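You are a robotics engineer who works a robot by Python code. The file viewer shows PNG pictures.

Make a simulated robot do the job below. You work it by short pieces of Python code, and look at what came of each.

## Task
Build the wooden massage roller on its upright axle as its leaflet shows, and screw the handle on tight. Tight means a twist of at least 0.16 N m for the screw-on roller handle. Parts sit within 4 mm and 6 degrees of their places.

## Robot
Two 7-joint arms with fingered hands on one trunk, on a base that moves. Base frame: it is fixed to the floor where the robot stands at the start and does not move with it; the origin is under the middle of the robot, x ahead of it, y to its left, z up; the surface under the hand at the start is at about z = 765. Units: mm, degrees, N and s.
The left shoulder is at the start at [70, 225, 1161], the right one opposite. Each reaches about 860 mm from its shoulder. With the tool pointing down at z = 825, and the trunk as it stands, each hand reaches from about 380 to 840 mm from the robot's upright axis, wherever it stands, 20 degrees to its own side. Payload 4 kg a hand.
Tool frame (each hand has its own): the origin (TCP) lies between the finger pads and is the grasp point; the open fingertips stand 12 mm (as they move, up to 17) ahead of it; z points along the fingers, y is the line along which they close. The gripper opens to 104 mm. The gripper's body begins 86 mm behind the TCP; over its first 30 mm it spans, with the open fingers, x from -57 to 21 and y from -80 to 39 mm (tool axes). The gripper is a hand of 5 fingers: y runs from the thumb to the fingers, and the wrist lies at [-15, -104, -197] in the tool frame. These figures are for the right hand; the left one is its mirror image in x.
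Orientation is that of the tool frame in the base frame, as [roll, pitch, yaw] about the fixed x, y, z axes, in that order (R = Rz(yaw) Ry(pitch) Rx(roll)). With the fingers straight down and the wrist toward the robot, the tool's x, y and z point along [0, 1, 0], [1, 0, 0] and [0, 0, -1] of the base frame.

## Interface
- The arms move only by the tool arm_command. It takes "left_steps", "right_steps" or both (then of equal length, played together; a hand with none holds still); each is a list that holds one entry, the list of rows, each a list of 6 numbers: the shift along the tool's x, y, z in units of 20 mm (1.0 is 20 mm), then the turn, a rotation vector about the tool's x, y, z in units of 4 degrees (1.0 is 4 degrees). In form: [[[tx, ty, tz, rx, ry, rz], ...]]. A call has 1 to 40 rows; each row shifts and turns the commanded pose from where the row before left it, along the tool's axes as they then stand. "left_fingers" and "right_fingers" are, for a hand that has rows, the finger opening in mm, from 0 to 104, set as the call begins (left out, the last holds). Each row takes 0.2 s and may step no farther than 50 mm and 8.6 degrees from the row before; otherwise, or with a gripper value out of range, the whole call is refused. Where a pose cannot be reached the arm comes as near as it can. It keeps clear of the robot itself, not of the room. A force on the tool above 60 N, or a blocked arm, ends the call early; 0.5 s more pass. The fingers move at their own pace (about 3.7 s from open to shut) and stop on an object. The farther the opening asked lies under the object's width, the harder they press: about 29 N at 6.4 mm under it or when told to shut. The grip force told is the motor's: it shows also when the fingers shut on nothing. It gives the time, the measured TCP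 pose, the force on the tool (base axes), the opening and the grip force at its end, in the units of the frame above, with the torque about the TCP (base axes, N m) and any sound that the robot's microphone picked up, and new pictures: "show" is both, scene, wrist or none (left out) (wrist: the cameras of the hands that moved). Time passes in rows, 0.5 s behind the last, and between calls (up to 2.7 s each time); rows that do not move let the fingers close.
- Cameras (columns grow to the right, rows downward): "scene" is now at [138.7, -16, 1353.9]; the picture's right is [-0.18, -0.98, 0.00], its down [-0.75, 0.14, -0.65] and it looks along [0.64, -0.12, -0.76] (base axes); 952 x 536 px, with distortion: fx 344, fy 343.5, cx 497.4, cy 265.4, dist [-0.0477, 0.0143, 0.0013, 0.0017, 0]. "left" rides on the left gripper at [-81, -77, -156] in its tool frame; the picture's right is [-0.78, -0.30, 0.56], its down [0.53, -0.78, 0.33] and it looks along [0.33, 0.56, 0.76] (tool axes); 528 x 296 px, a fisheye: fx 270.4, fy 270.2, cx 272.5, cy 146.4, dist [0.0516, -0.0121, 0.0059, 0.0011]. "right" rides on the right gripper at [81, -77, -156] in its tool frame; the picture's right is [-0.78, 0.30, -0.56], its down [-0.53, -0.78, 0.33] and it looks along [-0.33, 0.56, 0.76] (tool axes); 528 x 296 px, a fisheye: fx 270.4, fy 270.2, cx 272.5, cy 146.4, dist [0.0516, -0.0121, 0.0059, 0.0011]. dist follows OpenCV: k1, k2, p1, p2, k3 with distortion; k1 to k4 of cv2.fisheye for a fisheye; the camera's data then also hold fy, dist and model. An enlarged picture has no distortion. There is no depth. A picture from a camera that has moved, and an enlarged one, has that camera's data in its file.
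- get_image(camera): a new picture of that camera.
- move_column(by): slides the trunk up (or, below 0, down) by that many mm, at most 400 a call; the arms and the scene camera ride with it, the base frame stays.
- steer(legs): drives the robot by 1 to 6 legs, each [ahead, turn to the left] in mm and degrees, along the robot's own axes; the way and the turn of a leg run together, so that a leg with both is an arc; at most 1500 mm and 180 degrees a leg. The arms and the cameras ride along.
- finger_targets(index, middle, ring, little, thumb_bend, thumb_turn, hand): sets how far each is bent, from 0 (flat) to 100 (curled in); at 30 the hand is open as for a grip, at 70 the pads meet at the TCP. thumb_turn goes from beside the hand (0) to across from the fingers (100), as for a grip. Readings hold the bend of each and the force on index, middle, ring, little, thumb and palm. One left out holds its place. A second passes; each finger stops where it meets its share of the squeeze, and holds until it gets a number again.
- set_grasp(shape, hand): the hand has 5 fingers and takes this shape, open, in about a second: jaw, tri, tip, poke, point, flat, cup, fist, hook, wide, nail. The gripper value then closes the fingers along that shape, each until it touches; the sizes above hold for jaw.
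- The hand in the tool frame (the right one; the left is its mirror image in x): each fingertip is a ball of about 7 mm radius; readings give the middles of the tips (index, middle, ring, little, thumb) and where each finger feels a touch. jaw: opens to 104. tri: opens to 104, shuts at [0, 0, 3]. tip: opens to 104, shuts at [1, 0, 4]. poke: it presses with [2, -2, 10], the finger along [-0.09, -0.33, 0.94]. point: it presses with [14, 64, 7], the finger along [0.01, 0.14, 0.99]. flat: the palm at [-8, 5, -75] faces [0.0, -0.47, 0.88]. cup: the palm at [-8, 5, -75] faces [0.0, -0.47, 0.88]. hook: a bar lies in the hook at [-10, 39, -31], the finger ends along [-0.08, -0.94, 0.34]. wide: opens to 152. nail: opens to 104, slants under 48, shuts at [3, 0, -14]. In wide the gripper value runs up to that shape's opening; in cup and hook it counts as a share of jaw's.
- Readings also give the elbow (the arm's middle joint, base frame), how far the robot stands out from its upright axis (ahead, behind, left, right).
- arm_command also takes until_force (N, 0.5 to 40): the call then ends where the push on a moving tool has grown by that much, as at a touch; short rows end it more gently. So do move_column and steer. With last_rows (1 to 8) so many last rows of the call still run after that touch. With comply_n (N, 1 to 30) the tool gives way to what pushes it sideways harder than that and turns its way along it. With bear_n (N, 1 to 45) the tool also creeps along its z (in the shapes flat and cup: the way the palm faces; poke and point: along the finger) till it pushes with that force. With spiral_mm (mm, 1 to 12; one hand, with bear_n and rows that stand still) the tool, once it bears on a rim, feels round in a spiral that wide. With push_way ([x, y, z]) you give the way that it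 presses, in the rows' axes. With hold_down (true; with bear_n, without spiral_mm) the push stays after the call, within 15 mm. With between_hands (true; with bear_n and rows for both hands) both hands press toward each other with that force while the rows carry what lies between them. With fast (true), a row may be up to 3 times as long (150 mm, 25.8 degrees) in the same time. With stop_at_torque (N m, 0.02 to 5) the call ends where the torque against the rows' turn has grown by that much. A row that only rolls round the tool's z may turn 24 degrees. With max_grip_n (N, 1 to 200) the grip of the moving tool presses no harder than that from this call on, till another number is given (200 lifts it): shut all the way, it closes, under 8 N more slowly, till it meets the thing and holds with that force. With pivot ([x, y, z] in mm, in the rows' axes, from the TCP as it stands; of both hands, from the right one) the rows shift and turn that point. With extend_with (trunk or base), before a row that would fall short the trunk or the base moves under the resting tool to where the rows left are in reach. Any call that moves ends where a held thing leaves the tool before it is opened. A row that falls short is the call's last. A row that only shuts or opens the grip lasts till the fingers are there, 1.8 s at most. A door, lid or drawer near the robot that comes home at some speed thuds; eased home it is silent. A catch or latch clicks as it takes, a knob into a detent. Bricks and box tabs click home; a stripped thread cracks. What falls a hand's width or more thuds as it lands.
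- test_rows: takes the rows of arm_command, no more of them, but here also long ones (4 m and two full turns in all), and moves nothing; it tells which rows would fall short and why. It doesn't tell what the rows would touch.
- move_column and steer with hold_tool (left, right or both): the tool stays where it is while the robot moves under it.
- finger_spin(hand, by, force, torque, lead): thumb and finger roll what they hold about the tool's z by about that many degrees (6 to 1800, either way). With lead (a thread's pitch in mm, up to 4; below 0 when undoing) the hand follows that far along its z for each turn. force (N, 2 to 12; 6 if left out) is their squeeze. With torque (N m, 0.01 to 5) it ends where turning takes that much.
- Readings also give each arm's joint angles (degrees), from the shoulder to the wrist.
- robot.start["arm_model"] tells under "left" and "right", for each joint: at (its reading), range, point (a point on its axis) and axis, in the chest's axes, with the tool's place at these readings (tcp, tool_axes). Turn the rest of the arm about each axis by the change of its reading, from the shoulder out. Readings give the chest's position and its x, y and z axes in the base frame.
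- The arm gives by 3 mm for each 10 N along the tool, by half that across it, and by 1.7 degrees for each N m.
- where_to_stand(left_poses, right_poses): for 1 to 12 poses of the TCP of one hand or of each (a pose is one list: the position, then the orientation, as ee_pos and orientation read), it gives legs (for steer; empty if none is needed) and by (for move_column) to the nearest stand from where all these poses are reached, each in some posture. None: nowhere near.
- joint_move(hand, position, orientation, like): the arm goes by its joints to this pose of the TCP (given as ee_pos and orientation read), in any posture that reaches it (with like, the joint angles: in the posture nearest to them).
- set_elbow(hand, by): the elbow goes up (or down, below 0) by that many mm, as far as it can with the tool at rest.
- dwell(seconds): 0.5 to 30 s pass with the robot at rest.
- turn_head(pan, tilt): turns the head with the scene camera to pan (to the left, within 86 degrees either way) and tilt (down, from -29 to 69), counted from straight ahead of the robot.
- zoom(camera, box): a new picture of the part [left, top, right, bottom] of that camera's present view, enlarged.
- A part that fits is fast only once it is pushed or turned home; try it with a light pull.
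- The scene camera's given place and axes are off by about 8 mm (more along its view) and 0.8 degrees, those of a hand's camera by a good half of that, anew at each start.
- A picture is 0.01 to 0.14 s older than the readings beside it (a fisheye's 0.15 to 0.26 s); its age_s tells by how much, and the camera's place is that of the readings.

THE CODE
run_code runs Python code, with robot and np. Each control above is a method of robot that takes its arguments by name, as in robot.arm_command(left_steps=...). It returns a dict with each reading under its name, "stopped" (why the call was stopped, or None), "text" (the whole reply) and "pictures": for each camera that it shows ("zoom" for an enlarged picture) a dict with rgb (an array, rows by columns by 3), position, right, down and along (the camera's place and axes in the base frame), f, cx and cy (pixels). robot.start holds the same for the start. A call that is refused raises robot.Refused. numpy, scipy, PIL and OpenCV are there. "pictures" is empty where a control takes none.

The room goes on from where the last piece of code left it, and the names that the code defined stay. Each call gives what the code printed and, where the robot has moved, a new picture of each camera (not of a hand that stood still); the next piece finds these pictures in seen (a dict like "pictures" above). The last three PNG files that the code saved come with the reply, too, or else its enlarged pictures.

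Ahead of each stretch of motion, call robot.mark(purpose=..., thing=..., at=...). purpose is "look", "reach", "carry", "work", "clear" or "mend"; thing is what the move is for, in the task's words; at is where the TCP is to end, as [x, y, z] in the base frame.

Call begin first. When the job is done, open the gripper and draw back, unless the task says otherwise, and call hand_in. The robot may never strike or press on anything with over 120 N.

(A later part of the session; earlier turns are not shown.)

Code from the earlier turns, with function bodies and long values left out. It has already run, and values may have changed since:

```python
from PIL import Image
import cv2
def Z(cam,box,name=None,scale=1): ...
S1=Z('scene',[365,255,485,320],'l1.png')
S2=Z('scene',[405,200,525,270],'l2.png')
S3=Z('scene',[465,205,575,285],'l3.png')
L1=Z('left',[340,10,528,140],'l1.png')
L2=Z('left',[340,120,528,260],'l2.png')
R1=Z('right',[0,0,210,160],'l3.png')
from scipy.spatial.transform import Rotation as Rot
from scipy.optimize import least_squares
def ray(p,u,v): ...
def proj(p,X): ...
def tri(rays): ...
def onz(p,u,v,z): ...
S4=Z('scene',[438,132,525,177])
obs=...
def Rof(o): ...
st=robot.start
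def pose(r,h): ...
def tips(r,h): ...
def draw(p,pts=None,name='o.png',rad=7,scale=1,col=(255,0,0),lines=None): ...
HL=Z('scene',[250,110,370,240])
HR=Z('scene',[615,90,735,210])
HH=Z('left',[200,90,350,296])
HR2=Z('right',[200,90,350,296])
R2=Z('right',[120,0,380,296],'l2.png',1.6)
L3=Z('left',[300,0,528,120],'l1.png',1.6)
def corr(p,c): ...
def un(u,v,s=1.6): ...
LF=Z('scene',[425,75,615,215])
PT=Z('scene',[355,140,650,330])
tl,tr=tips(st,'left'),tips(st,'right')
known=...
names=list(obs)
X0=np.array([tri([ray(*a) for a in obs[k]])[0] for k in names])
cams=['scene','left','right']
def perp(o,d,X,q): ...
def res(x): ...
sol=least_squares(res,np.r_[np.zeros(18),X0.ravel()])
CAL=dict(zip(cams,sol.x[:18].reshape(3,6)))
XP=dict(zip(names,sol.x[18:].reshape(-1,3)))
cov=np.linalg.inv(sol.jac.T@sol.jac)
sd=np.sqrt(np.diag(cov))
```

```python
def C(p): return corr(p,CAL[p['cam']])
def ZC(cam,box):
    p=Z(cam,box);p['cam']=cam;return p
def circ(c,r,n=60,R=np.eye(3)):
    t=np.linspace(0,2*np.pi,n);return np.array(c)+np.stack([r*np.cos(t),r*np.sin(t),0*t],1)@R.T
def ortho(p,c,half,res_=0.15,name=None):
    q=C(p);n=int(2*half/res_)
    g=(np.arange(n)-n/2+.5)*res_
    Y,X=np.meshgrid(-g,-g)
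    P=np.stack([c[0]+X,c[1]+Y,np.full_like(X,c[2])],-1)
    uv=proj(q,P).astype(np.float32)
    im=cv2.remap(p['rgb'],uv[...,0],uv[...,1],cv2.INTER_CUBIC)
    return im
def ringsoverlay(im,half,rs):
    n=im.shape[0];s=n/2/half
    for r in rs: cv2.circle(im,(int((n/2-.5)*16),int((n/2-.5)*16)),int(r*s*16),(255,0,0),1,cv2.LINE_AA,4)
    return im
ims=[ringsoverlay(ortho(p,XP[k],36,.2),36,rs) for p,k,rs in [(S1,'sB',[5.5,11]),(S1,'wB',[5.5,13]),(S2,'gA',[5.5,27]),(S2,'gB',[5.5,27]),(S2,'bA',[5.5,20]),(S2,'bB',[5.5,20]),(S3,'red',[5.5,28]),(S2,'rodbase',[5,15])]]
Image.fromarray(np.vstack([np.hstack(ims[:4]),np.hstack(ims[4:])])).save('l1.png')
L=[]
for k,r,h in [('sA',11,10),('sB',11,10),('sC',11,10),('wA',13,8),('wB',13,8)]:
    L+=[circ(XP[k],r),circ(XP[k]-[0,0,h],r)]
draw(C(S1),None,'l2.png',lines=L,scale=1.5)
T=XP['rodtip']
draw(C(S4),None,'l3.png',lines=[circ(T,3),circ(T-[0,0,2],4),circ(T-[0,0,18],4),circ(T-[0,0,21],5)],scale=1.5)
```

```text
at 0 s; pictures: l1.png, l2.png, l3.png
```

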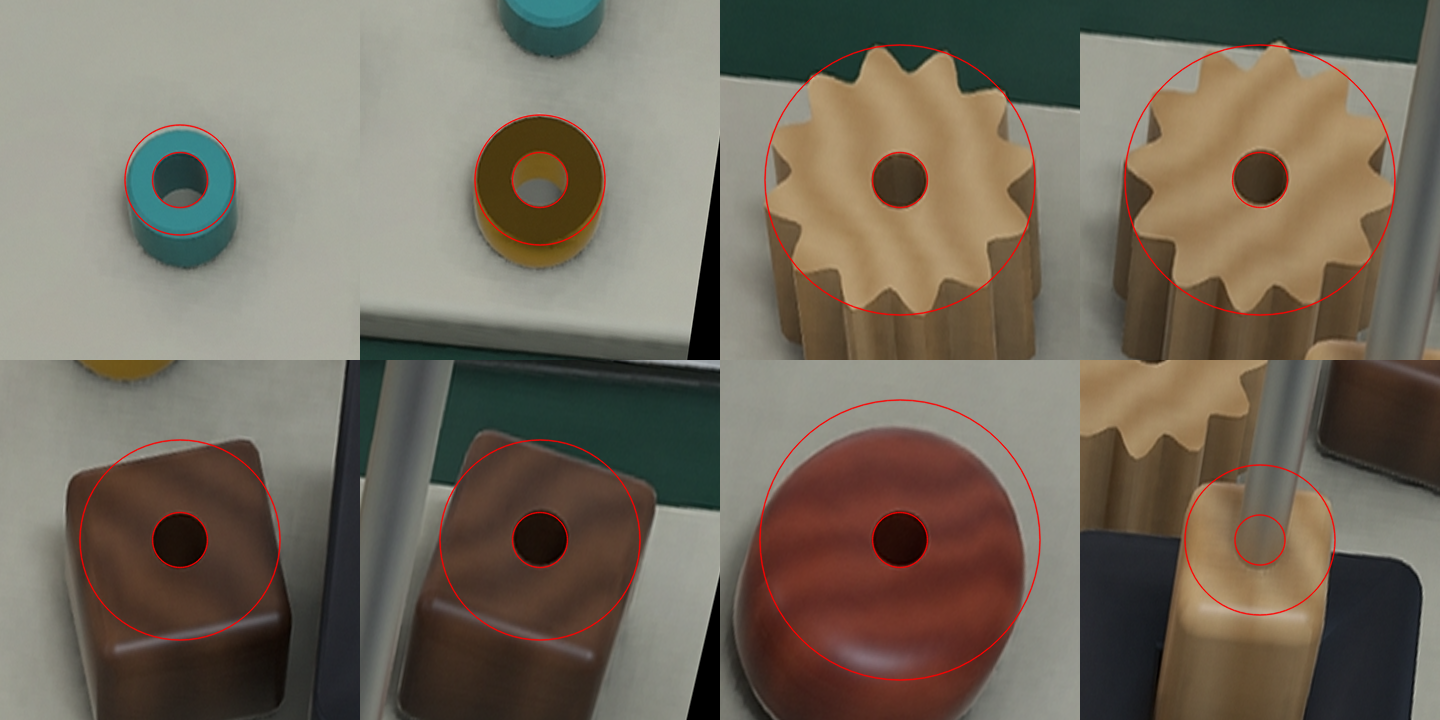

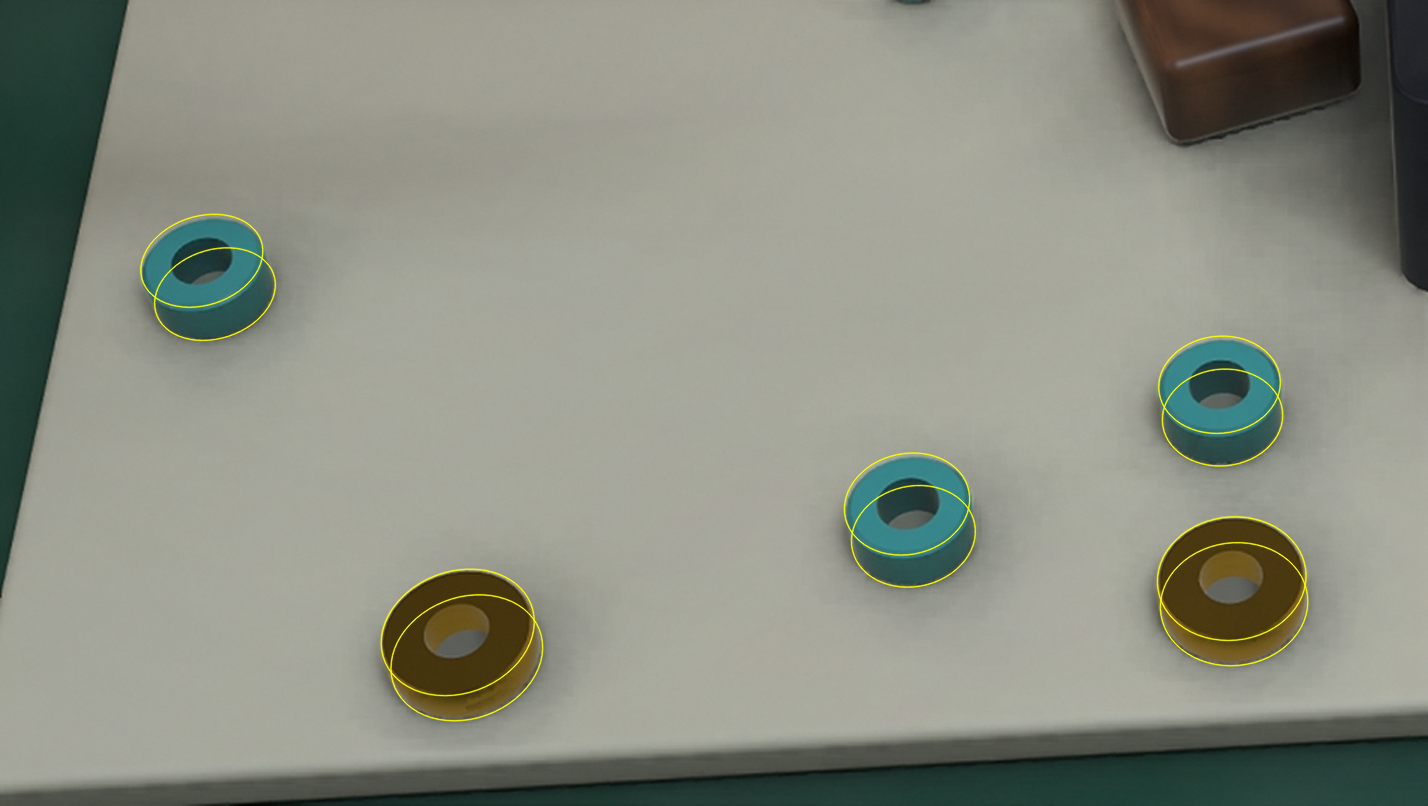

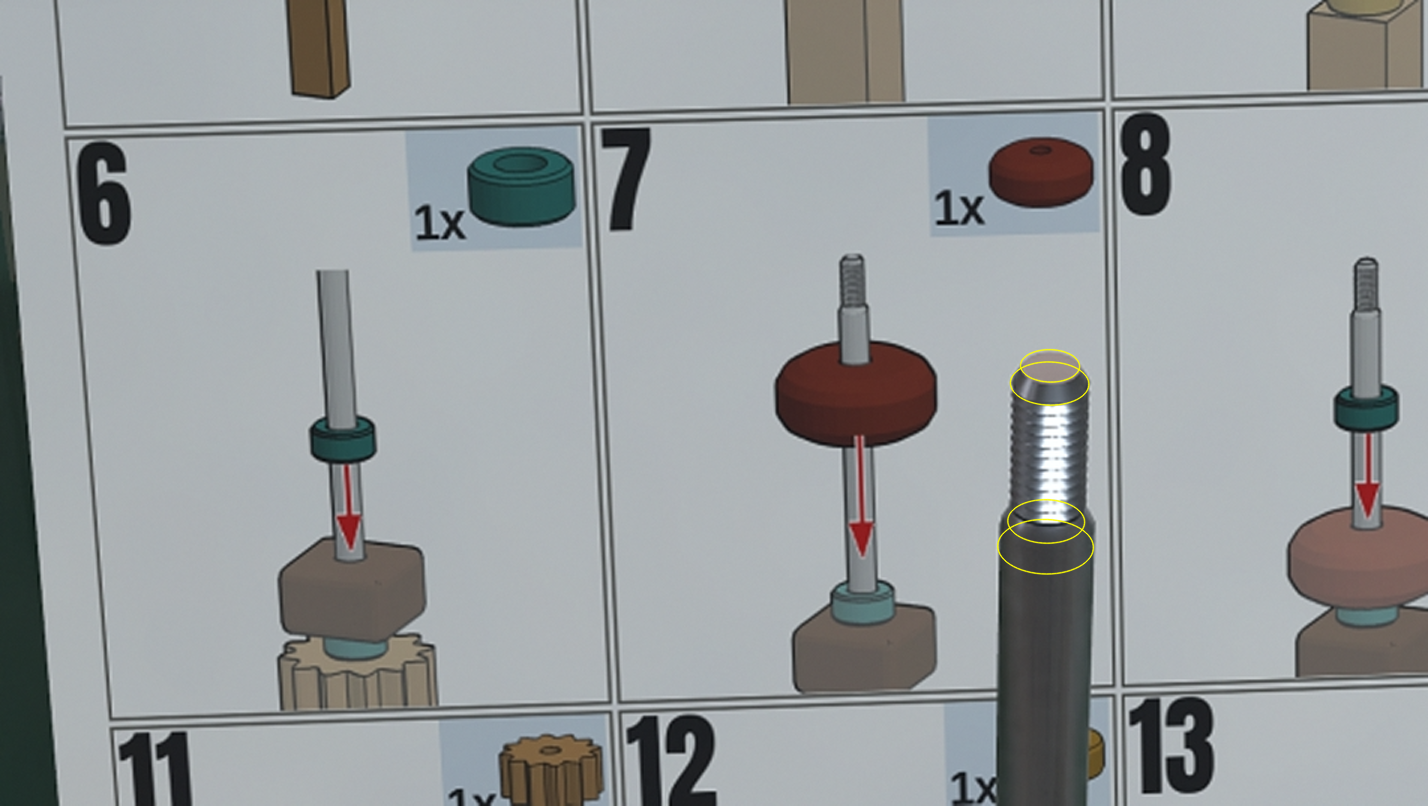

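```python
R0=np.array([[0,1,0],[1,0,0],[0,0,-1.]]).T
def RR(h,psi,a=0,b=0):
    s=1 if h=='right' else -1
    return Rot.from_euler('z',psi,degrees=True).as_matrix()@R0@Rot.from_euler('y',s*a,degrees=True).as_matrix()@Rot.from_euler('x',b,degrees=True).as_matrix()
def eul(R): return list(Rot.from_matrix(R).as_euler('xyz',degrees=True))
AM=st['arm_model']
def fk(h,q):
    m=AM[h];R=np.eye(3);t=np.zeros(3);pts=[]
    for i in range(7):
        p=np.array(m['point'][i]);ax=np.array(m['axis'][i]);pts.append(R@p+t)
        Ri=Rot.from_rotvec(ax/np.linalg.norm(ax)*np.radians(q[i]-m['at'][i])).as_matrix()
        t=R@(p-Ri@p)+t;R=R@Ri
    return R@np.array(m['tcp'])+t,R@np.array(m['tool_axes']).T,np.array(pts)
def ik(h,P,R,chest,q0,w=0.01):
    lo,hi=np.array(AM[h]['range']).T
    q0=np.clip(q0,lo+1,hi-1)
    def f(q):
        p,r,_=fk(h,q)
        return np.r_[p+chest-P,3*np.degrees(Rot.from_matrix(r@R.T).as_rotvec()),w*(q-q0),0.05*np.maximum(0,15-np.minimum(q-lo,hi-q))]
    s=least_squares(f,q0,bounds=(lo,hi))
    return s.x,np.linalg.norm(s.fun[:6]),fk(h,s.x)[2]+chest
tests=[('left','wA',-20,23),('left','rodtip',-40,23),('left','rodbase',-40,23),('left','gA',-15,23),('left','sA',-20,23),('left','bA',10,23),('left','sC',-40,0),('left','wB',-40,0),('left','htop',-40,0),('right','bB',-15,23),('right','red',20,23),('right','gB',45,23),('right','rodtip',0,23)]
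for chest in ([0,0,1161],[100,0,1161],[120,0,1240]):
    print(chest)
    for h,k,psi,a in tests:
        q,e,pts=ik(h,XP[k],RR(h,psi,a),np.array(chest),np.array(st[h+'_joint angles']))
        print(h,k,q.round(0),round(e,1),pts[3].round(0))
r=robot.where_to_stand(left_poses=[list(XP[k])+eul(RR(h,psi,a)) for h,k,psi,a in tests if h=='left'],right_poses=[list(XP[k])+eul(RR(h,psi,a)) for h,k,psi,a in tests if h=='right'])
print(r['text'])
```

```text
[0, 0, 1161]
left wA [ 21.  24. -24.  99.  46. -67.  14.] 0.0 [196. 353. 883.]
left rodtip [ 71.  -8. -28.  60.  50. -88.  10.] 0.0 [ 383.  169. 1072.]
left rodbase [ 53.  -6. -32.  58.  47. -71.  -1.] 0.0 [341. 179. 978.]
left gA [ 70.  -4. -20.   8.  51. -44. -17.] 3.3 [ 384.  192. 1065.]
left sA [ 33.  20. -19.  76.  52. -68.  -2.] 0.0 [257. 331. 910.]
left bA [ 40.   1. -41.  73.  10. -64.  60.] 0.0 [296. 217. 920.]
left sC [ 40.  11. -51.  86.  31. -68.  11.] 0.0 [292. 273. 921.]
left wB [ 37.  14. -53.  96.  29. -70.  16.] 0.0 [274. 292. 910.]
left htop [ 65.  -6. -37.  38.  40. -62. -14.] 0.0 [ 373.  177. 1038.]
right bB [-66. 147.  28.  90.  30. -14. 139.] 128.9 [ 334. -397. 1260.]
right red [-66. 147.  18.  87.  61.  10.  82.] 67.1 [ 333. -399. 1258.]
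right gB [-66. 147.  31.  88.  26.   7.  99.] 168.4 [ 335. -396. 1260.]
right rodtip [-54. 144.  53.  96.  95. -36.  68.] 0.0 [ 300. -408. 1312.]
[100, 0, 1161]
left wA [  6.  32. -24. 119.  42. -66.  23.] 0.0 [219. 394. 881.]
left rodtip [ 61.  -4. -31.  90.  50. -97.  26.] 0.0 [ 464.  190. 1014.]
left rodbase [ 41.   2. -40.  88.  44. -77.  15.] 0.0 [397. 222. 921.]
left gA [ 42.  10. -29.  69.  41. -62.  14.] 0.0 [399. 273. 928.]
left sA [ 17.  27. -17. 101.  51. -69.   8.] 0.0 [273. 370. 883.]
left bA [ 29.   7. -46.  97.   4. -75.  67.] 0.0 [342. 251. 880.]
left sC [ 33.  18. -57. 107.  24. -74.  23.] 0.0 [352. 310. 899.]
left wB [ 30.  20. -59. 115.  21. -77.  28.] 0.0 [336. 323. 892.]
left htop [ 51.   6. -45.  77.  36. -74.   5.] 0.0 [436. 245. 966.]
right bB [-66. 147.  21.  97. 164.  15.   5.] 75.8 [ 434. -399. 1258.]
right red [-66. 147.  12.  95.  78.  16.  63.] 15.7 [ 433. -401. 1257.]
right gB [-66. 147.  29.  95.  28.   8.  97.] 110.1 [ 435. -396. 1260.]
right rodtip [-43. 136.  48. 119.  82. -38.  87.] 0.0 [ 350. -444. 1331.]
[120, 0, 1240]
left wA [  2.  35. -31. 111.  39. -51.  22.] 0.0 [215. 405. 963.]
left rodtip [ 50.  -1. -36.  96.  47. -91.  25.] 0.0 [ 452.  210. 1039.]
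left rodbase [ 33.   4. -43.  86.  42. -68.  12.] 0.0 [384. 233. 972.]
left gA [ 36.  10. -31.  64.  42. -52.   9.] 0.0 [395. 271. 985.]
left sA [ 11.  27. -20.  95.  51. -57.   3.] 0.0 [263. 371. 953.]
left bA [ 22.   7. -48.  91.  -2. -64.  69.] 0.0 [324. 252. 939.]
left sC [ 26.  19. -61. 101.  18. -63.  24.] 0.0 [340. 315. 960.]
left wB [ 23.  21. -64. 108.  13. -65.  29.] 0.0 [321. 329. 955.]
left htop [ 44.   7. -49.  77.  33. -65.   6.] 0.0 [ 428.  253. 1013.]
right bB [-66. 147.  17. 102. 164.  17.   5.] 125.4 [ 453. -400. 1337.]
right red [ 23.  44. -36.  85.  73. -47.  -1.] 0.0 [ 302. -445. 1021.]
right gB [-66. 147.  24. 100.  76.   7.  47.] 154.9 [ 454. -398. 1338.]
right rodtip [-53. 135.  46. 125.  57. -37. 105.] 0.0 [ 392. -449. 1375.]
legs: [[225.0, 0.0]]
by: 0.0
at 0 s; pictures: scene
```

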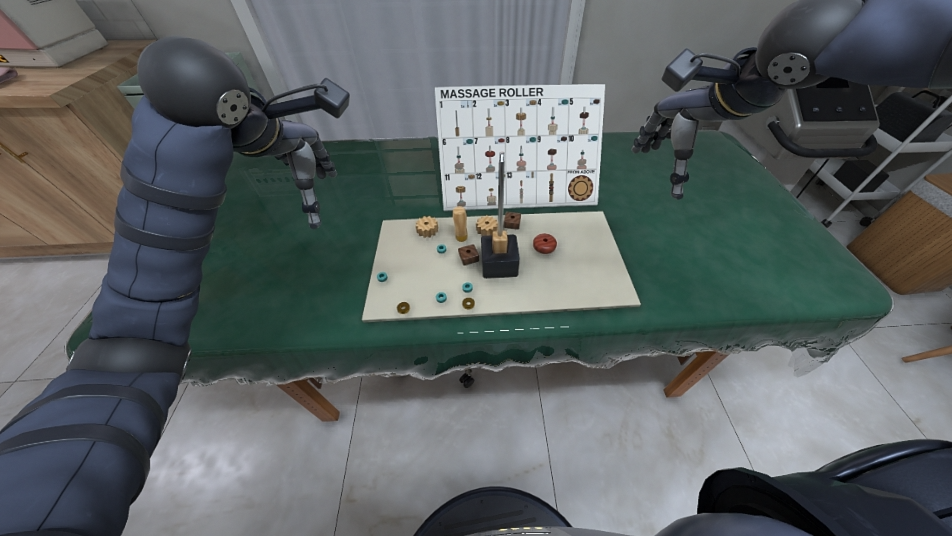

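```python
qn=np.array([40,20,-30,90,45,-70,15.])
for chest in ([100,0,1161],[140,0,1200],[140,0,1260]):
    print(chest)
    for h,k,psi,a in tests:
        if h=='left' and k not in('gA','rodtip','wB'): continue
        q,e,pts=ik(h,XP[k],RR(h,psi,a),np.array(chest),qn)
        print(h,k,q.round(0),round(e,1),pts[3].round(0))
for h,k,psi,a in tests:
    print(h,k,robot.where_to_stand(**{h+'_poses':[list(XP[k])+eul(RR(h,psi,a))]})['text'].replace('\n',' '))
TB=ZC('scene',[250,290,750,536]);Image.fromarray(TB['rgb']).save('l1.png')
draw(C(TB),None,'l1.png',lines=[np.array([[x,-300,765],[x,300,765]]) for x in (350,400,450)]+[circ([0,0,z],270)[:8] for z in (0,300)])
```

```text
[100, 0, 1161]
left rodtip [ 63.  -1. -36.  90.  55. -94.  29.] 0.0 [ 471.  208. 1025.]
left gA [ 42.  11. -31.  69.  43. -61.  15.] 0.0 [401. 279. 931.]
left wB [ 24.  17. -53. 115.  18. -79.  22.] 0.0 [314. 305. 874.]
right bB [ 29.  18. -21.  87.  21. -66.  43.] 0.0 [ 342. -320.  895.]
right red [ 23.  35. -16.  91.  63. -68.   0.] 0.0 [ 295. -409.  917.]
right gB [ 49.  13. -25.  53.  65. -75. -29.] 0.0 [ 425. -290.  961.]
right rodtip [  55.   31.  -29.  119.   52. -101.   60.] 0.0 [ 417. -385. 1012.]
[140, 0, 1200]
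left rodtip [ 55.   1. -39. 100.  52. -94.  33.] 0.0 [ 490.  220. 1024.]
left gA [ 34.  13. -32.  76.  40. -59.  17.] 0.0 [405. 292. 942.]
left wB [ 17.  18. -56. 116.  11. -75.  22.] 0.0 [311. 313. 898.]
right bB [ 20.  18. -19.  92.  18. -63.  43.] 0.0 [ 338. -320.  910.]
right red [ 14.  37. -15.  95.  63. -63.  -1.] 0.0 [ 292. -418.  944.]
right gB [ 40.  16. -27.  63.  66. -73. -27.] 0.0 [ 429. -308.  966.]
right rodtip [  46.   33.  -27.  129.   49. -101.   63.] 0.0 [ 426. -395. 1016.]
[140, 0, 1260]
left rodtip [ 48.   3. -41. 100.  48. -88.  29.] 0.0 [ 465.  230. 1049.]
left gA [ 32.  11. -33.  66.  42. -50.  11.] 0.0 [399. 280. 994.]
left wB [ 12.  18. -55. 108.   8. -64.  20.] 0.0 [286. 309. 950.]
right bB [ 18.  15. -19.  83.  17. -53.  40.] 0.0 [ 327. -307.  962.]
right red [ 12.  34. -17.  87.  63. -56.  -8.] 0.0 [ 288. -403.  993.]
right gB [ 39.  13. -25.  52.  65. -67. -36.] 0.0 [ 428. -289. 1020.]
right rodtip [  31.   24.  -20.  129.   36. -100.   51.] 0.0 [ 381. -355. 1008.]
left wA legs: [] by: 0.0
left rodtip legs: [[75.0, 0.0]] by: 0.0
left rodbase legs: [[75.0, 0.0]] by: 0.0
left gA legs: [[150.0, 0.0]] by: 0.0
left sA legs: [] by: -100.0
left bA legs: [] by: -100.0
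left sC legs: [] by: 0.0
left wB legs: [] by: 0.0
left htop legs: [[150.0, 0.0]] by: 0.0
right bB legs: [[75.0, 0.0]] by: 0.0
right red legs: [[75.0, 0.0]] by: 0.0
right gB legs: [[225.0, 0.0]] by: 0.0
right rodtip legs: [] by: 0.0
at 0 s; pictures: scene, l1.png
```

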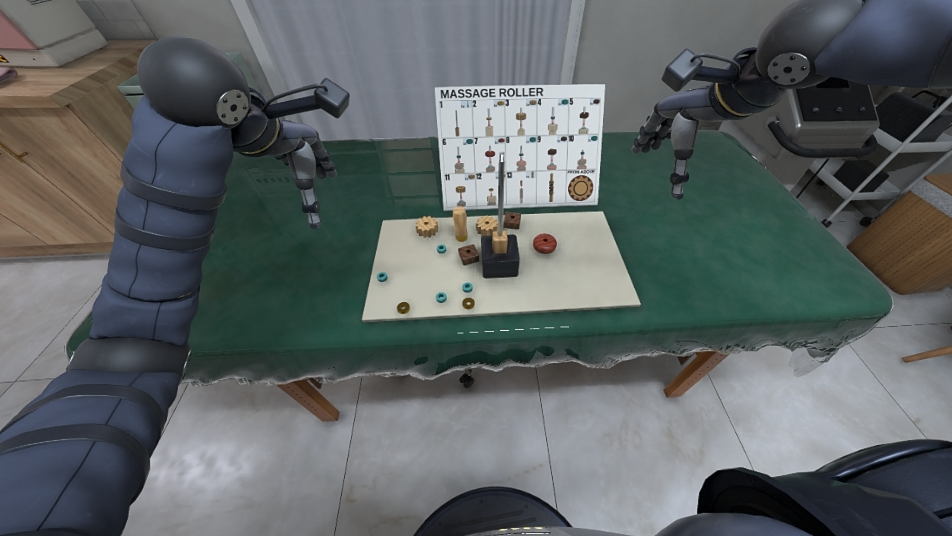

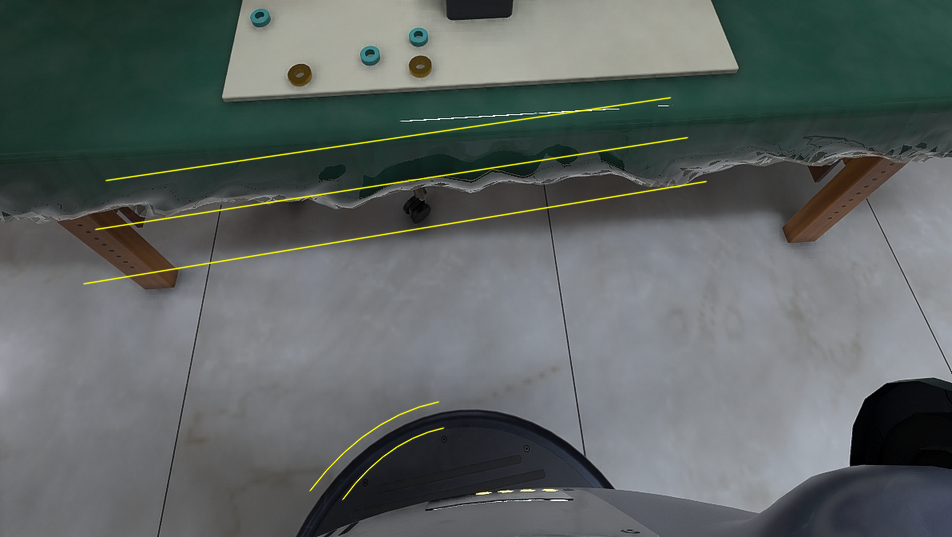

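```python
LOG=[]
def show(r,hs=('left','right')):
    global cur
    cur=r;LOG.append({k:v for k,v in r.items() if k!='pictures'})
    print('t',r.get('time_s'),'stopped:',r['stopped'])
    for h in ([hs] if isinstance(hs,str) else hs):
        print(h,r[h+'_ee_pos'],r[h+'_orientation'],'F',r[h+'_wrist_force'],'T',r[h+'_ft_torque'],'w',r[h+'_width'],'g',r[h+'_grasp_force'])
        print('  tips',r[h+'_fingertips'],'ff',r[h+'_finger forces'],'q',r[h+'_joint angles'])
    for k in r:
        if k not in st and k not in('pictures',): print(' ',k,r[k])
robot.mark(purpose='reach',thing='brass washer',at=[713,172,1059])
r=robot.steer(legs=[[150,0]]);show(r);print(r['text'])
r=robot.set_grasp(shape='tip',hand='left');show(r,'left');print(r['left_bend'])
```

```text
t 1.8 stopped: None
left [715.6, 171.2, 1058.3] [-179.9, 0.0, 90.0] F [0.0, 0.2, 0.3] T [-0.02, 0.03, 0.02] w 103.9 g 0.0
  tips [[-5.7, 57.2, 3.0], [10.7, 59.2, 4.0], [28.1, 59.9, 0.2], [43.0, 57.4, -19.6], [-0.5, -58.9, 2.0]] ff [0.0, 0.1, 0.0, 0.0, 0.0, 0.0] q [59.7, 24.5, -29.0, 109.5, 35.2, -115.1, 37.7]
right [666.6, -327.1, 1083.8] [-179.9, 0.0, 90.1] F [0.0, 0.2, -0.4] T [0.01, 0.0, 0.01] w 103.7 g 0.0
  tips [[5.9, 58.5, 2.7], [-11.1, 59.6, 4.1], [-28.6, 58.7, 0.4], [-42.2, 56.4, -19.6], [-0.8, -59.0, 1.2]] ff [0.1, 0.1, 0.0, 0.0, 0.1, 0.0] q [-14.4, 130.3, 14.7, 114.4, 99.1, -41.9, 44.1]
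time_s: 1.8
left_ee_pos: [715.6, 171.2, 1058.3]
left_orientation: [-179.9, 0.0, 90.0]
left_wrist_force: [0.0, 0.2, 0.3]
left_ft_torque: [-0.02, 0.03, 0.02]
left_width: 103.9
left_grasp_force: 0.0
left_shape: jaw
left_bend: [30.0, 30.0, 30.0, 30.0, 30.0, 97.0]
left_finger forces: [0.0, 0.1, 0.0, 0.0, 0.0, 0.0]
left_fingertips: [[-5.7, 57.2, 3.0], [10.7, 59.2, 4.0], [28.1, 59.9, 0.2], [43.0, 57.4, -19.6], [-0.5, -58.9, 2.0]]
left_joint angles: [59.7, 24.5, -29.0, 109.5, 35.2, -115.1, 37.7]
left_elbow: [489.3, 352.9, 1024.0]
right_ee_pos: [666.6, -327.1, 1083.8]
right_orientation: [-179.9, 0.0, 90.1]
right_wrist_force: [0.0, 0.2, -0.4]
right_ft_torque: [0.01, 0.0, 0.01]
right_width: 103.7
right_grasp_force: 0.0
right_shape: jaw
right_bend: [30.0, 30.0, 30.0, 30.0, 30.0, 97.0]
right_finger forces: [0.1, 0.1, 0.0, 0.0, 0.1, 0.0]
right_fingertips: [[5.9, 58.5, 2.7], [-11.1, 59.6, 4.1], [-28.6, 58.7, 0.4], [-42.2, 56.4, -19.6], [-0.8, -59.0, 1.2]]
right_joint angles: [-14.4, 130.3, 14.7, 114.4, 99.1, -41.9, 44.1]
right_elbow: [292.0, -471.8, 1367.2]
trunk travel left (down, up): [-656.0, 284.0]
robot x, y, heading: [152.9, -0.8, -0.1]
stands out: [641.0, 270.0, 427.0, 554.0]
chest position: [151.5, 0.3, 1160.6]
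chest axes: [[1.0, 0.0001, -0.0017], [-0.0001, 1.0, 0.0001], [0.0017, -0.0001, 1.0]]
head pan, tilt: [-10.2, 49.5]
t 2.7 stopped: None
left [713.4, 172.4, 1059.9] [180.0, 0.0, 90.1] F [0.2, -0.1, -0.2] T [-0.02, 0.01, 0.02] w 97.7 g 0.1
  tips [[0.6, 58.3, 1.7], [9.1, -3.8, -45.0], [24.8, -7.3, -50.8], [37.0, -8.9, -56.9], [-0.5, -58.9, 2.0]] ff [0.1, 0.0, 0.0, 0.1, 0.0, 0.0] q [59.7, 24.5, -29.0, 109.5, 35.2, -115.1, 37.7]
[31.0, 92.0, 93.0, 92.0, 30.0, 97.0]
at 3 s; pictures: scene, right, left
```

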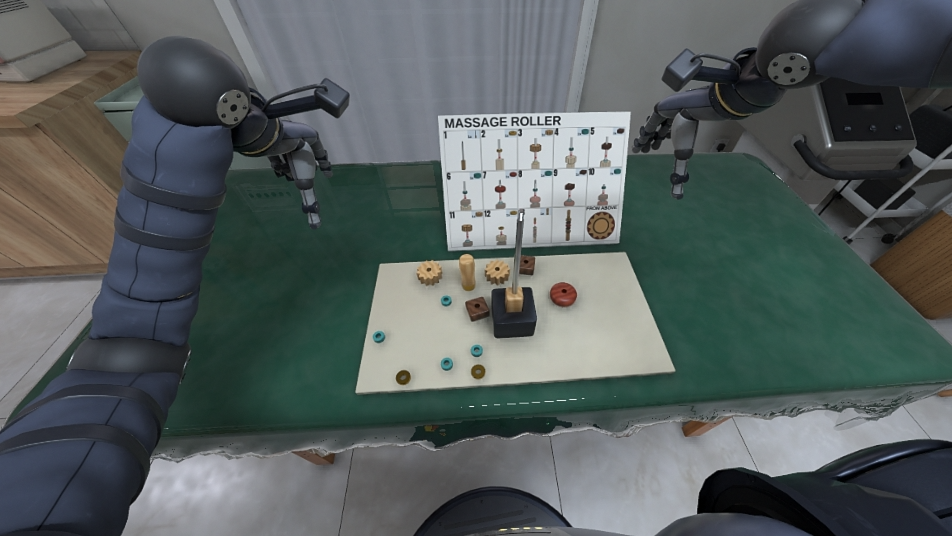

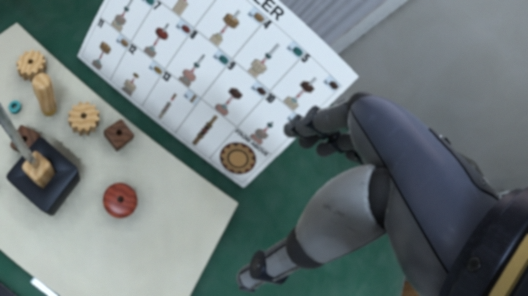

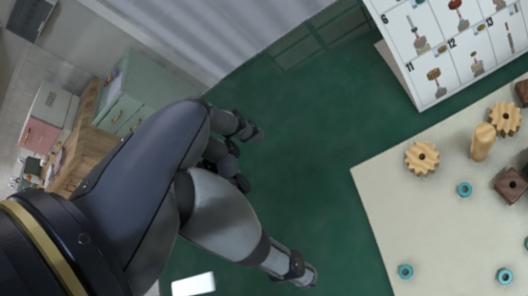

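```python
from scipy import ndimage as ndi
from scipy.optimize import minimize
def rawproj(p,X):
    d=np.atleast_2d(np.array(X,float))-p['position'];c=np.stack([d@p['right'],d@p['down'],d@p['along']],1)
    K=np.array([[p['f'],0,p['cx']],[0,p['fy'],p['cy']],[0,0,1]])
    if p['model']=='fisheye': uv=cv2.fisheye.projectPoints(c[None],np.zeros(3),np.zeros(3),K,np.array(p['dist']))[0]
    else: uv=cv2.projectPoints(c,np.zeros(3),np.zeros(3),K,np.array(p['dist']))[0]
    return uv.reshape(-1,2)
def raw(cam):
    p=robot.get_image(camera=cam)['pictures'][cam];p['cam']=cam;return p
def look(cam,X,half=35,p=None):
    p=p or raw(cam);q=C(p);u,v=rawproj(q,X)[0]
    H,W=p['rgb'].shape[:2]
    if not(3<u<W-3 and 3<v<H-3): return None
    s=half*p['f']/np.linalg.norm(np.array(X)-q['position'])
    return ZC(cam,[int(max(0,u-s)),int(max(0,v-s)),int(min(W,u+s)),int(min(H,v+s))])
def fitc(p,X,rs,search=6,R=np.eye(3),sig=0.8):
    q=C(p);im=ndi.gaussian_filter(np.sqrt(p['rgb'].astype(float)),[sig,sig,0])
    t=np.linspace(0,2*np.pi,72,endpoint=False);U=np.stack([np.cos(t),np.sin(t),0*t],1)@R.T
    def samp(P):
        uv=proj(q,P.reshape(-1,3));return np.stack([ndi.map_coordinates(im[...,c],[uv[:,1],uv[:,0]],order=1,mode='nearest') for c in range(3)],-1).reshape(P.shape)
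    def score(ds,e):
        c=X+ds@R[:,:2].T;s=0
        for r in rs:
            a=samp(c[:,None]+(r+e)*U)-samp(c[:,None]+(r-e)*U);s=s+np.sqrt(np.linalg.norm(a,axis=-1)).mean(1)
        return s
    g=np.arange(-search,search+.01,.3);D=np.stack(np.meshgrid(g,g),-1).reshape(-1,2);b=D[score(D,.35).argmax()]
    g=np.arange(-.45,.46,.05);D=b+np.stack(np.meshgrid(g,g),-1).reshape(-1,2);sc=score(D,.2);b=D[sc.argmax()]
    c=X+R[:,:2]@b
    return c,proj(q,c),sc.max()/len(rs)
def crop(p,X,half,lines=None,n=300):
    q=C(p);uv=proj(q,X);s=half*p['f']/((np.array(X)-q['position'])@q['along']);k=n/(2*s)
    M=np.array([[k,0,n/2-k*uv[0]],[0,k,n/2-k*uv[1]]]);im=cv2.warpAffine(p['rgb'],M,(n,n),flags=cv2.INTER_CUBIC)
    for L in (lines or []):
        w=proj(q,L)*k+M[:,2];cv2.polylines(im,[np.round(w*16).astype(np.int32)],False,(255,255,0),1,cv2.LINE_AA,4)
    return im
def sheet(ims,name='l1.png',cols=5):
    ims=list(ims)
    cols=min(cols,len(ims))
    while len(ims)%cols: ims.append(np.zeros_like(ims[0]))
    Image.fromarray(np.vstack([np.hstack(ims[i:i+cols]) for i in range(0,len(ims),cols)])).save(name)
PARTS=['wA','wB','sA','sB','sC','sD','gA','gB','bA','bB','red']
def meta(p): return {k:v for k,v in p.items() if k!='rgb'}
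OBS=[]  # (view id, name, picture meta, u, v)
def survey(vid,camlist,keys,search=6):
    ims=[];new=[]
    for cam in camlist:
        rp=raw(cam)
        for k in keys:
            p=look(cam,XP[k],25,rp)
            if p is None: continue
            rs=[3] if k=='rodtip' else [5.5]
            c,uv,sc=fitc(p,XP[k],rs,search)
            print(len(ims),cam,k,c-XP[k],round(sc,2))
            ims.append(crop(p,c,15,[circ(c,rs[0])],200));new.append((vid+cam,k,meta(p),*uv))
    sheet(ims,cols=7);return new
new=survey('B',['scene','left','right'],PARTS+['rodtip'])
```

```text
0 scene wA [0.2  0.05 0.  ] 2.02
1 scene wB [ 0.15 -0.2   0.  ] 1.83
2 scene sA [ 0.05 -0.1   0.  ] 1.82
3 scene sB [-0.1  -0.45  0.  ] 1.78
4 scene sC [-0.1  -0.35  0.  ] 1.79
5 scene sD [ 0.75 -0.1   0.  ] 1.81
6 scene gA [ 0.3 -0.1  0. ] 2.29
7 scene gB [ 0.8 -0.5  0. ] 2.35
8 scene bA [ 0.15 -0.3   0.  ] 2.22
9 scene bB [ 0.7  -0.55  0.  ] 2.15
10 scene red [ 0.25 -0.45  0.  ] 2.34
11 scene rodtip [2.3  6.15 0.  ] 1.54
12 left sA [1.4  1.95 0.  ] 2.0
13 left sB [0.75 1.25 0.  ] 2.4
14 left sD [2.15 1.65 0.  ] 1.97
15 left gA [2.25 1.8  0.  ] 2.46
16 left gB [2.35 0.95 0.  ] 2.64
17 left bA [1.45 1.3  0.  ] 2.51
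18 right sD [0.9  0.35 0.  ] 1.78
19 right gA [1.   0.45 0.  ] 2.21
20 right gB [ 1.75 -0.4   0.  ] 2.16
21 right bA [ 0.3 -0.1  0. ] 1.56
22 right bB [ 1.9 -0.7  0. ] 1.72
23 right red [ 0.8  -0.95  0.  ] 1.82
at 17 s; pictures: l1.png
```

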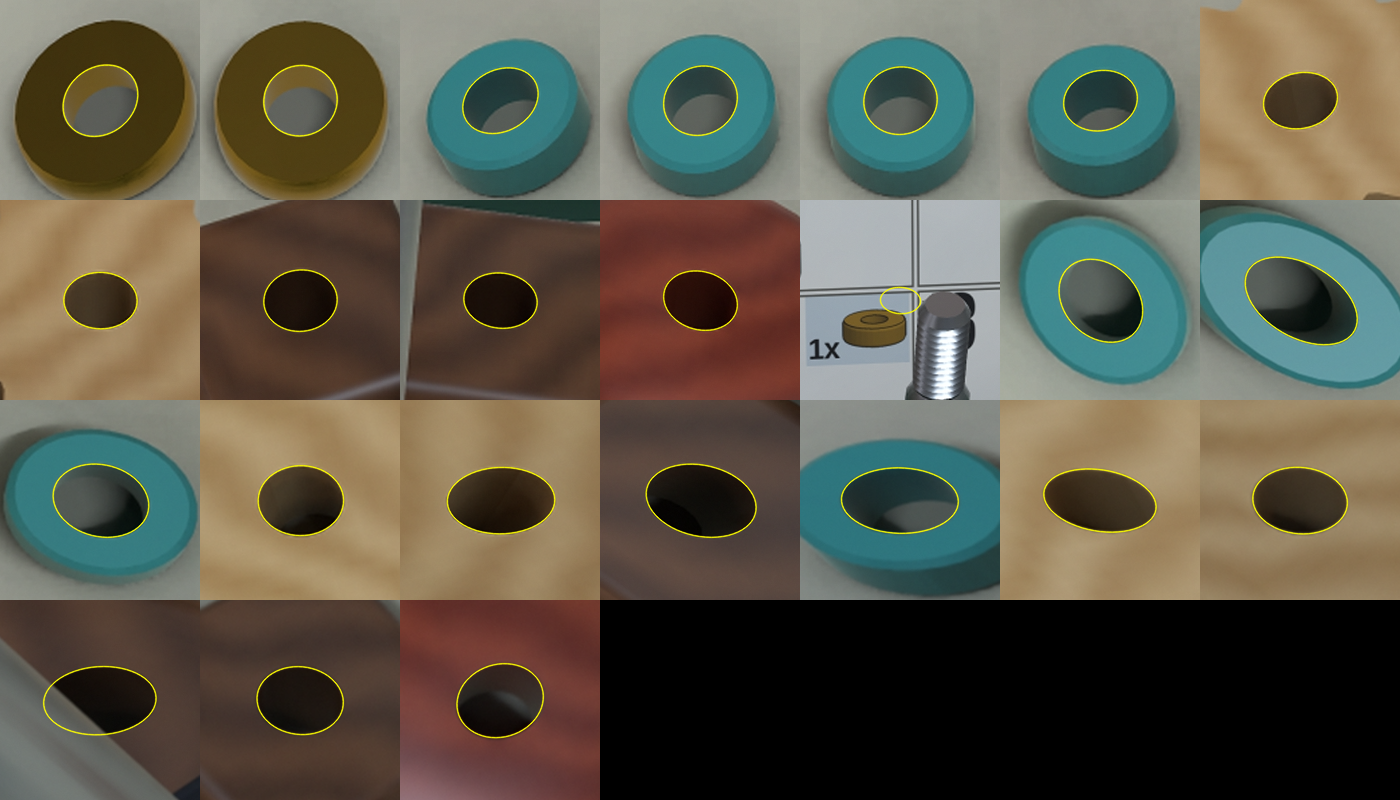

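```python
OBS+=[o for i,o in enumerate(new) if i not in(11,21)]
CT={}
for h in('left','right'):
    p=st['pictures'][h];print(h,R0.T@np.stack([p['right'],p['down'],p['along']],1))
pl=raw('left');pr=raw('right');print(meta(pl),meta(pr),meta(raw('scene')))
def camB(h):
    s=-1 if h=='left' else 1
    B=np.array([[-0.7766,0.2966*s,-0.5558*s],[-0.5343*s,-0.7775,0.3316],[-0.3337*s,0.5545,0.7623]]).T
    U,_,Vt=np.linalg.svd(B);return U@Vt,np.array([81.*s,-77,-156])
def handpose(h,p):
    B,t=camB(h);W=np.stack([p['right'],p['down'],p['along']],1);U,_,Vt=np.linalg.svd(W@B.T);R=U@Vt
    return np.array(p['position'])-R@t,R
for h,p in(('left',st['pictures']['left']),('left',pl),('right',st['pictures']['right']),('right',pr)):
    P,R=handpose(h,p);print(h,P,np.array(eul(R)))
CMD={'left':handpose('left',pl),'right':handpose('right',pr)}
from scipy.spatial.transform import Slerp
def path(start,wps,v=40,w=7,rnd=25,ease=True,n=None):
    Ps=np.array([start[0]]+[np.array(a[0],float) for a in wps]);Rs=Rot.from_matrix([start[1]]+[a[1] for a in wps])
    seg=np.maximum(np.linalg.norm(np.diff(Ps,axis=0),axis=1),np.degrees((Rs[:-1].inv()*Rs[1:]).magnitude())*v/w)+1e-6
    s=np.r_[0,np.cumsum(seg)];L=s[-1];N=801;ss=np.linspace(0,L,N)
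    P=np.stack([np.interp(ss,s,Ps[:,i]) for i in range(3)],1);rv=(Rs[0].inv()*Slerp(s,Rs)(np.clip(ss,0,L))).as_rotvec()
    A=np.hstack([P,rv]);k=min(int(rnd/(L/(N-1))),N//3)
    if k>0 and len(wps)>1:
        E=np.vstack([2*A[0]-A[k:0:-1],A,2*A[-1]-A[-2:-k-2:-1]]);A=np.stack([np.convolve(E[:,i],np.ones(2*k+1)/(2*k+1),'valid') for i in range(6)],1)
    if n is None: n=max(1,int(np.ceil(L/v+(1.9 if ease else 0))))
    wt=np.ones(n)
    if ease:
        i=np.arange(n);wt=np.minimum(1,np.minimum(i+1,n-i)*0.36)
    u=np.cumsum(wt)/wt.sum()*L
    B=np.stack([np.interp(u,ss,A[:,i]) for i in range(6)],1)
    return [(b[:3],(Rs[0]*Rot.from_rotvec(b[3:])).as_matrix()) for b in B]
def rows(start,poses):
    P,R=start;out=[]
    for p,r in poses:
        out.append([float(x) for x in np.r_[R.T@(p-P)/20,np.degrees(Rot.from_matrix(R.T@r).as_rotvec())/4]]);P,R=p,r
    return out
def test(h,poses):
    print(robot.test_rows(**{h+'_steps':[rows(CMD[h],poses)]})['text'])
def run(h,poses,fingers=None,quiet=False,**kw):
    a={h+'_steps':[rows(CMD[h],poses)]}
    if fingers is not None: a[h+'_fingers']=fingers
    r=robot.arm_command(**a,**kw);CMD[h]=poses[-1]
    show(r,h)
    P,R=here(h);print('  at',P,'err',P-CMD[h][0],np.degrees(Rot.from_matrix(R@CMD[h][1].T).as_rotvec()))
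    return r
def here(h): return handpose(h,raw(h))
Rw=RR('left',-30,23)
pp=path(CMD['left'],[(XP['wA']+[10,8,90],Rw),(XP['wA']+[0,0,28],Rw)])
print(len(pp));test('left',pp)
```

```text
left [[-0.78  0.53  0.33]
 [-0.3  -0.78  0.55]
 [ 0.56  0.33  0.76]]
right [[-0.78 -0.53 -0.33]
 [ 0.3  -0.78  0.55]
 [-0.56  0.33  0.76]]
{'position': array([ 635.3,   91.8, 1216. ]), 'right': array([-0.3 , -0.78, -0.56]), 'down': array([-0.78,  0.53, -0.33]), 'along': array([ 0.56,  0.33, -0.76]), 'f': 270.4, 'cx': 272.5, 'cy': 146.4, 'fy': 270.2, 'dist': array([ 0.05, -0.01,  0.01,  0.  ]), 'model': 'fisheye', 'age_s': 0.227, 'cam': 'left'} {'position': array([ 587.4, -245.2, 1242.1]), 'right': array([ 0.3 , -0.78,  0.56]), 'down': array([-0.78, -0.54, -0.33]), 'along': array([ 0.56, -0.33, -0.76]), 'f': 270.4, 'cx': 272.5, 'cy': 146.4, 'fy': 270.2, 'dist': array([ 0.05, -0.01,  0.01,  0.  ]), 'model': 'fisheye', 'age_s': 0.182, 'cam': 'right'} {'position': array([ 288.4,  -16.1, 1353.9]), 'right': array([-0.18, -0.98,  0.  ]), 'down': array([-0.75,  0.14, -0.65]), 'along': array([ 0.64, -0.12, -0.76]), 'f': 344.0, 'cx': 497.4, 'cy': 265.4, 'fy': 343.5, 'dist': array([-0.05,  0.01,  0.  ,  0.  ,  0.  ]), 'model': 'radial', 'age_s': 0.044, 'cam': 'scene'}
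left [ 561.94  171.21 1058.68] [180.     0.02  89.98]
left [ 712.44  172.86 1060.1 ] [179.95  -0.02  90.01]
right [ 514.77 -325.57 1084.62] [-180.      0.01   89.98]
right [ 664.81 -326.24 1086.32] [179.92   0.08  90.13]
10
every row is in reach
left fingertips at the last pose, as now bent (base frame): [[586.0, 73.0, 810.0], [546.0, 128.0, 851.0], [552.0, 145.0, 852.0], [558.0, 156.0, 854.0], [484.0, 132.0, 810.0]]
at 20 s; pictures: scene
```

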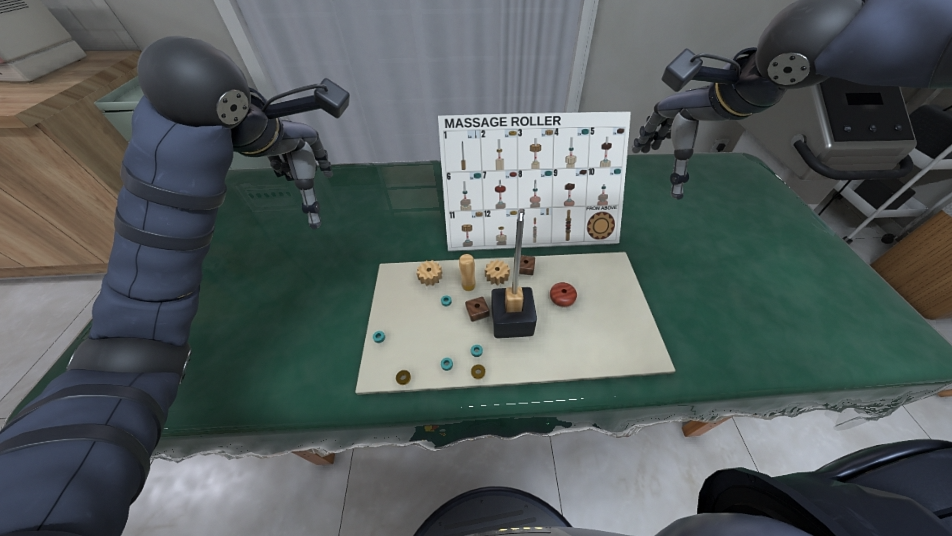

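```python
robot.mark(purpose='reach',thing='brass washer',at=list(XP['wA']+[0,0,2]))
r=run('left',pp,fingers=42)
print(r['text'])
new=survey('C',['left'],['wA','sA','sB','sC','sD','wB','bA','gA'])
p=look('scene',XP['wA']+[0,0,20],60);draw(C(p),tips(r,'left'),'l2.png')
p=look('left',XP['wA']+[0,0,15],55);draw(C(p),tips(r,'left'),'l3.png',scale=1.5)
```

```text
t 23.0 stopped: None
left [534.8, 103.6, 812.6] [-180.0, 23.1, 60.2] F [0.0, -0.8, 0.1] T [0.02, -0.02, -0.01] w 42.5 g 0.0
  tips [[0.1, 28.4, 3.8], [8.3, -4.4, -46.4], [24.8, -6.6, -54.3], [37.1, -8.3, -62.0], [-0.6, -28.5, 3.1]] ff [0.0, 0.1, 0.0, 0.0, 0.0, 0.0] q [11.6, 47.3, -34.5, 127.3, 52.2, -59.8, 27.0]
  left joints allow a turn about the tool's z of [210.0, -70.0]
  at [533.78 103.85 813.04] err [-2.   -1.06  1.26] [-0.04  0.03  0.16]
time_s: 23.0
left_ee_pos: [534.8, 103.6, 812.6]
left_orientation: [-180.0, 23.1, 60.2]
left_wrist_force: [0.0, -0.8, 0.1]
left_ft_torque: [0.02, -0.02, -0.01]
left_width: 42.5
left_grasp_force: 0.0
left_shape: tip
left_bend: [54.0, 93.0, 95.0, 96.0, 53.0, 100.0]
left_finger forces: [0.0, 0.1, 0.0, 0.0, 0.0, 0.0]
left_fingertips: [[0.1, 28.4, 3.8], [8.3, -4.4, -46.4], [24.8, -6.6, -54.3], [37.1, -8.3, -62.0], [-0.6, -28.5, 3.1]]
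left_joint angles: [11.6, 47.3, -34.5, 127.3, 52.2, -59.8, 27.0]
left_elbow: [282.7, 460.3, 938.8]
right_ee_pos: [664.8, -326.0, 1084.0]
right_orientation: [180.0, 0.0, 90.1]
right_wrist_force: [0.5, -0.2, -0.3]
right_ft_torque: [0.0, 0.03, -0.01]
right_width: 103.7
right_grasp_force: 0.0
right_shape: jaw
right_bend: [30.0, 30.0, 30.0, 30.0, 30.0, 97.0]
right_finger forces: [0.0, 0.0, 0.0, 0.0, 0.0, 0.0]
right_fingertips: [[5.9, 58.5, 2.7], [-11.1, 59.6, 4.1], [-28.6, 58.7, 0.4], [-42.2, 56.4, -19.6], [-0.8, -59.0, 1.2]]
right_joint angles: [-14.4, 130.3, 14.7, 114.4, 99.1, -41.9, 44.1]
right_elbow: [291.6, -472.9, 1365.9]
left joints allow a turn about the tool's z of: [210.0, -70.0]
trunk travel left (down, up): [-656.0, 284.0]
robot x, y, heading: [152.8, -0.8, -0.1]
stands out: [592.0, 270.0, 538.0, 554.0]
chest position: [150.2, 0.2, 1160.5]
chest axes: [[1.0, 0.0001, -0.0001], [-0.0001, 1.0, 0.0], [0.0001, 0.0, 1.0]]
head pan, tilt: [-10.2, 49.5]
0 left wA [0.25 0.55 0.  ] 1.93
1 left sA [3.45 3.8  0.  ] 0.82
2 left sB [-0.2  0.9  0. ] 2.08
3 left sC [-0.5   1.75  0.  ] 2.14
4 left sD [-1.2   1.75  0.  ] 2.04
5 left wB [0.2  1.65 0.  ] 1.43
6 left bA [-1.7  2.6  0. ] 1.92
7 left gA [-3.2  1.7  0. ] 2.0
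at 23 s; pictures: scene, left, l1.png, l2.png, l3.png
```

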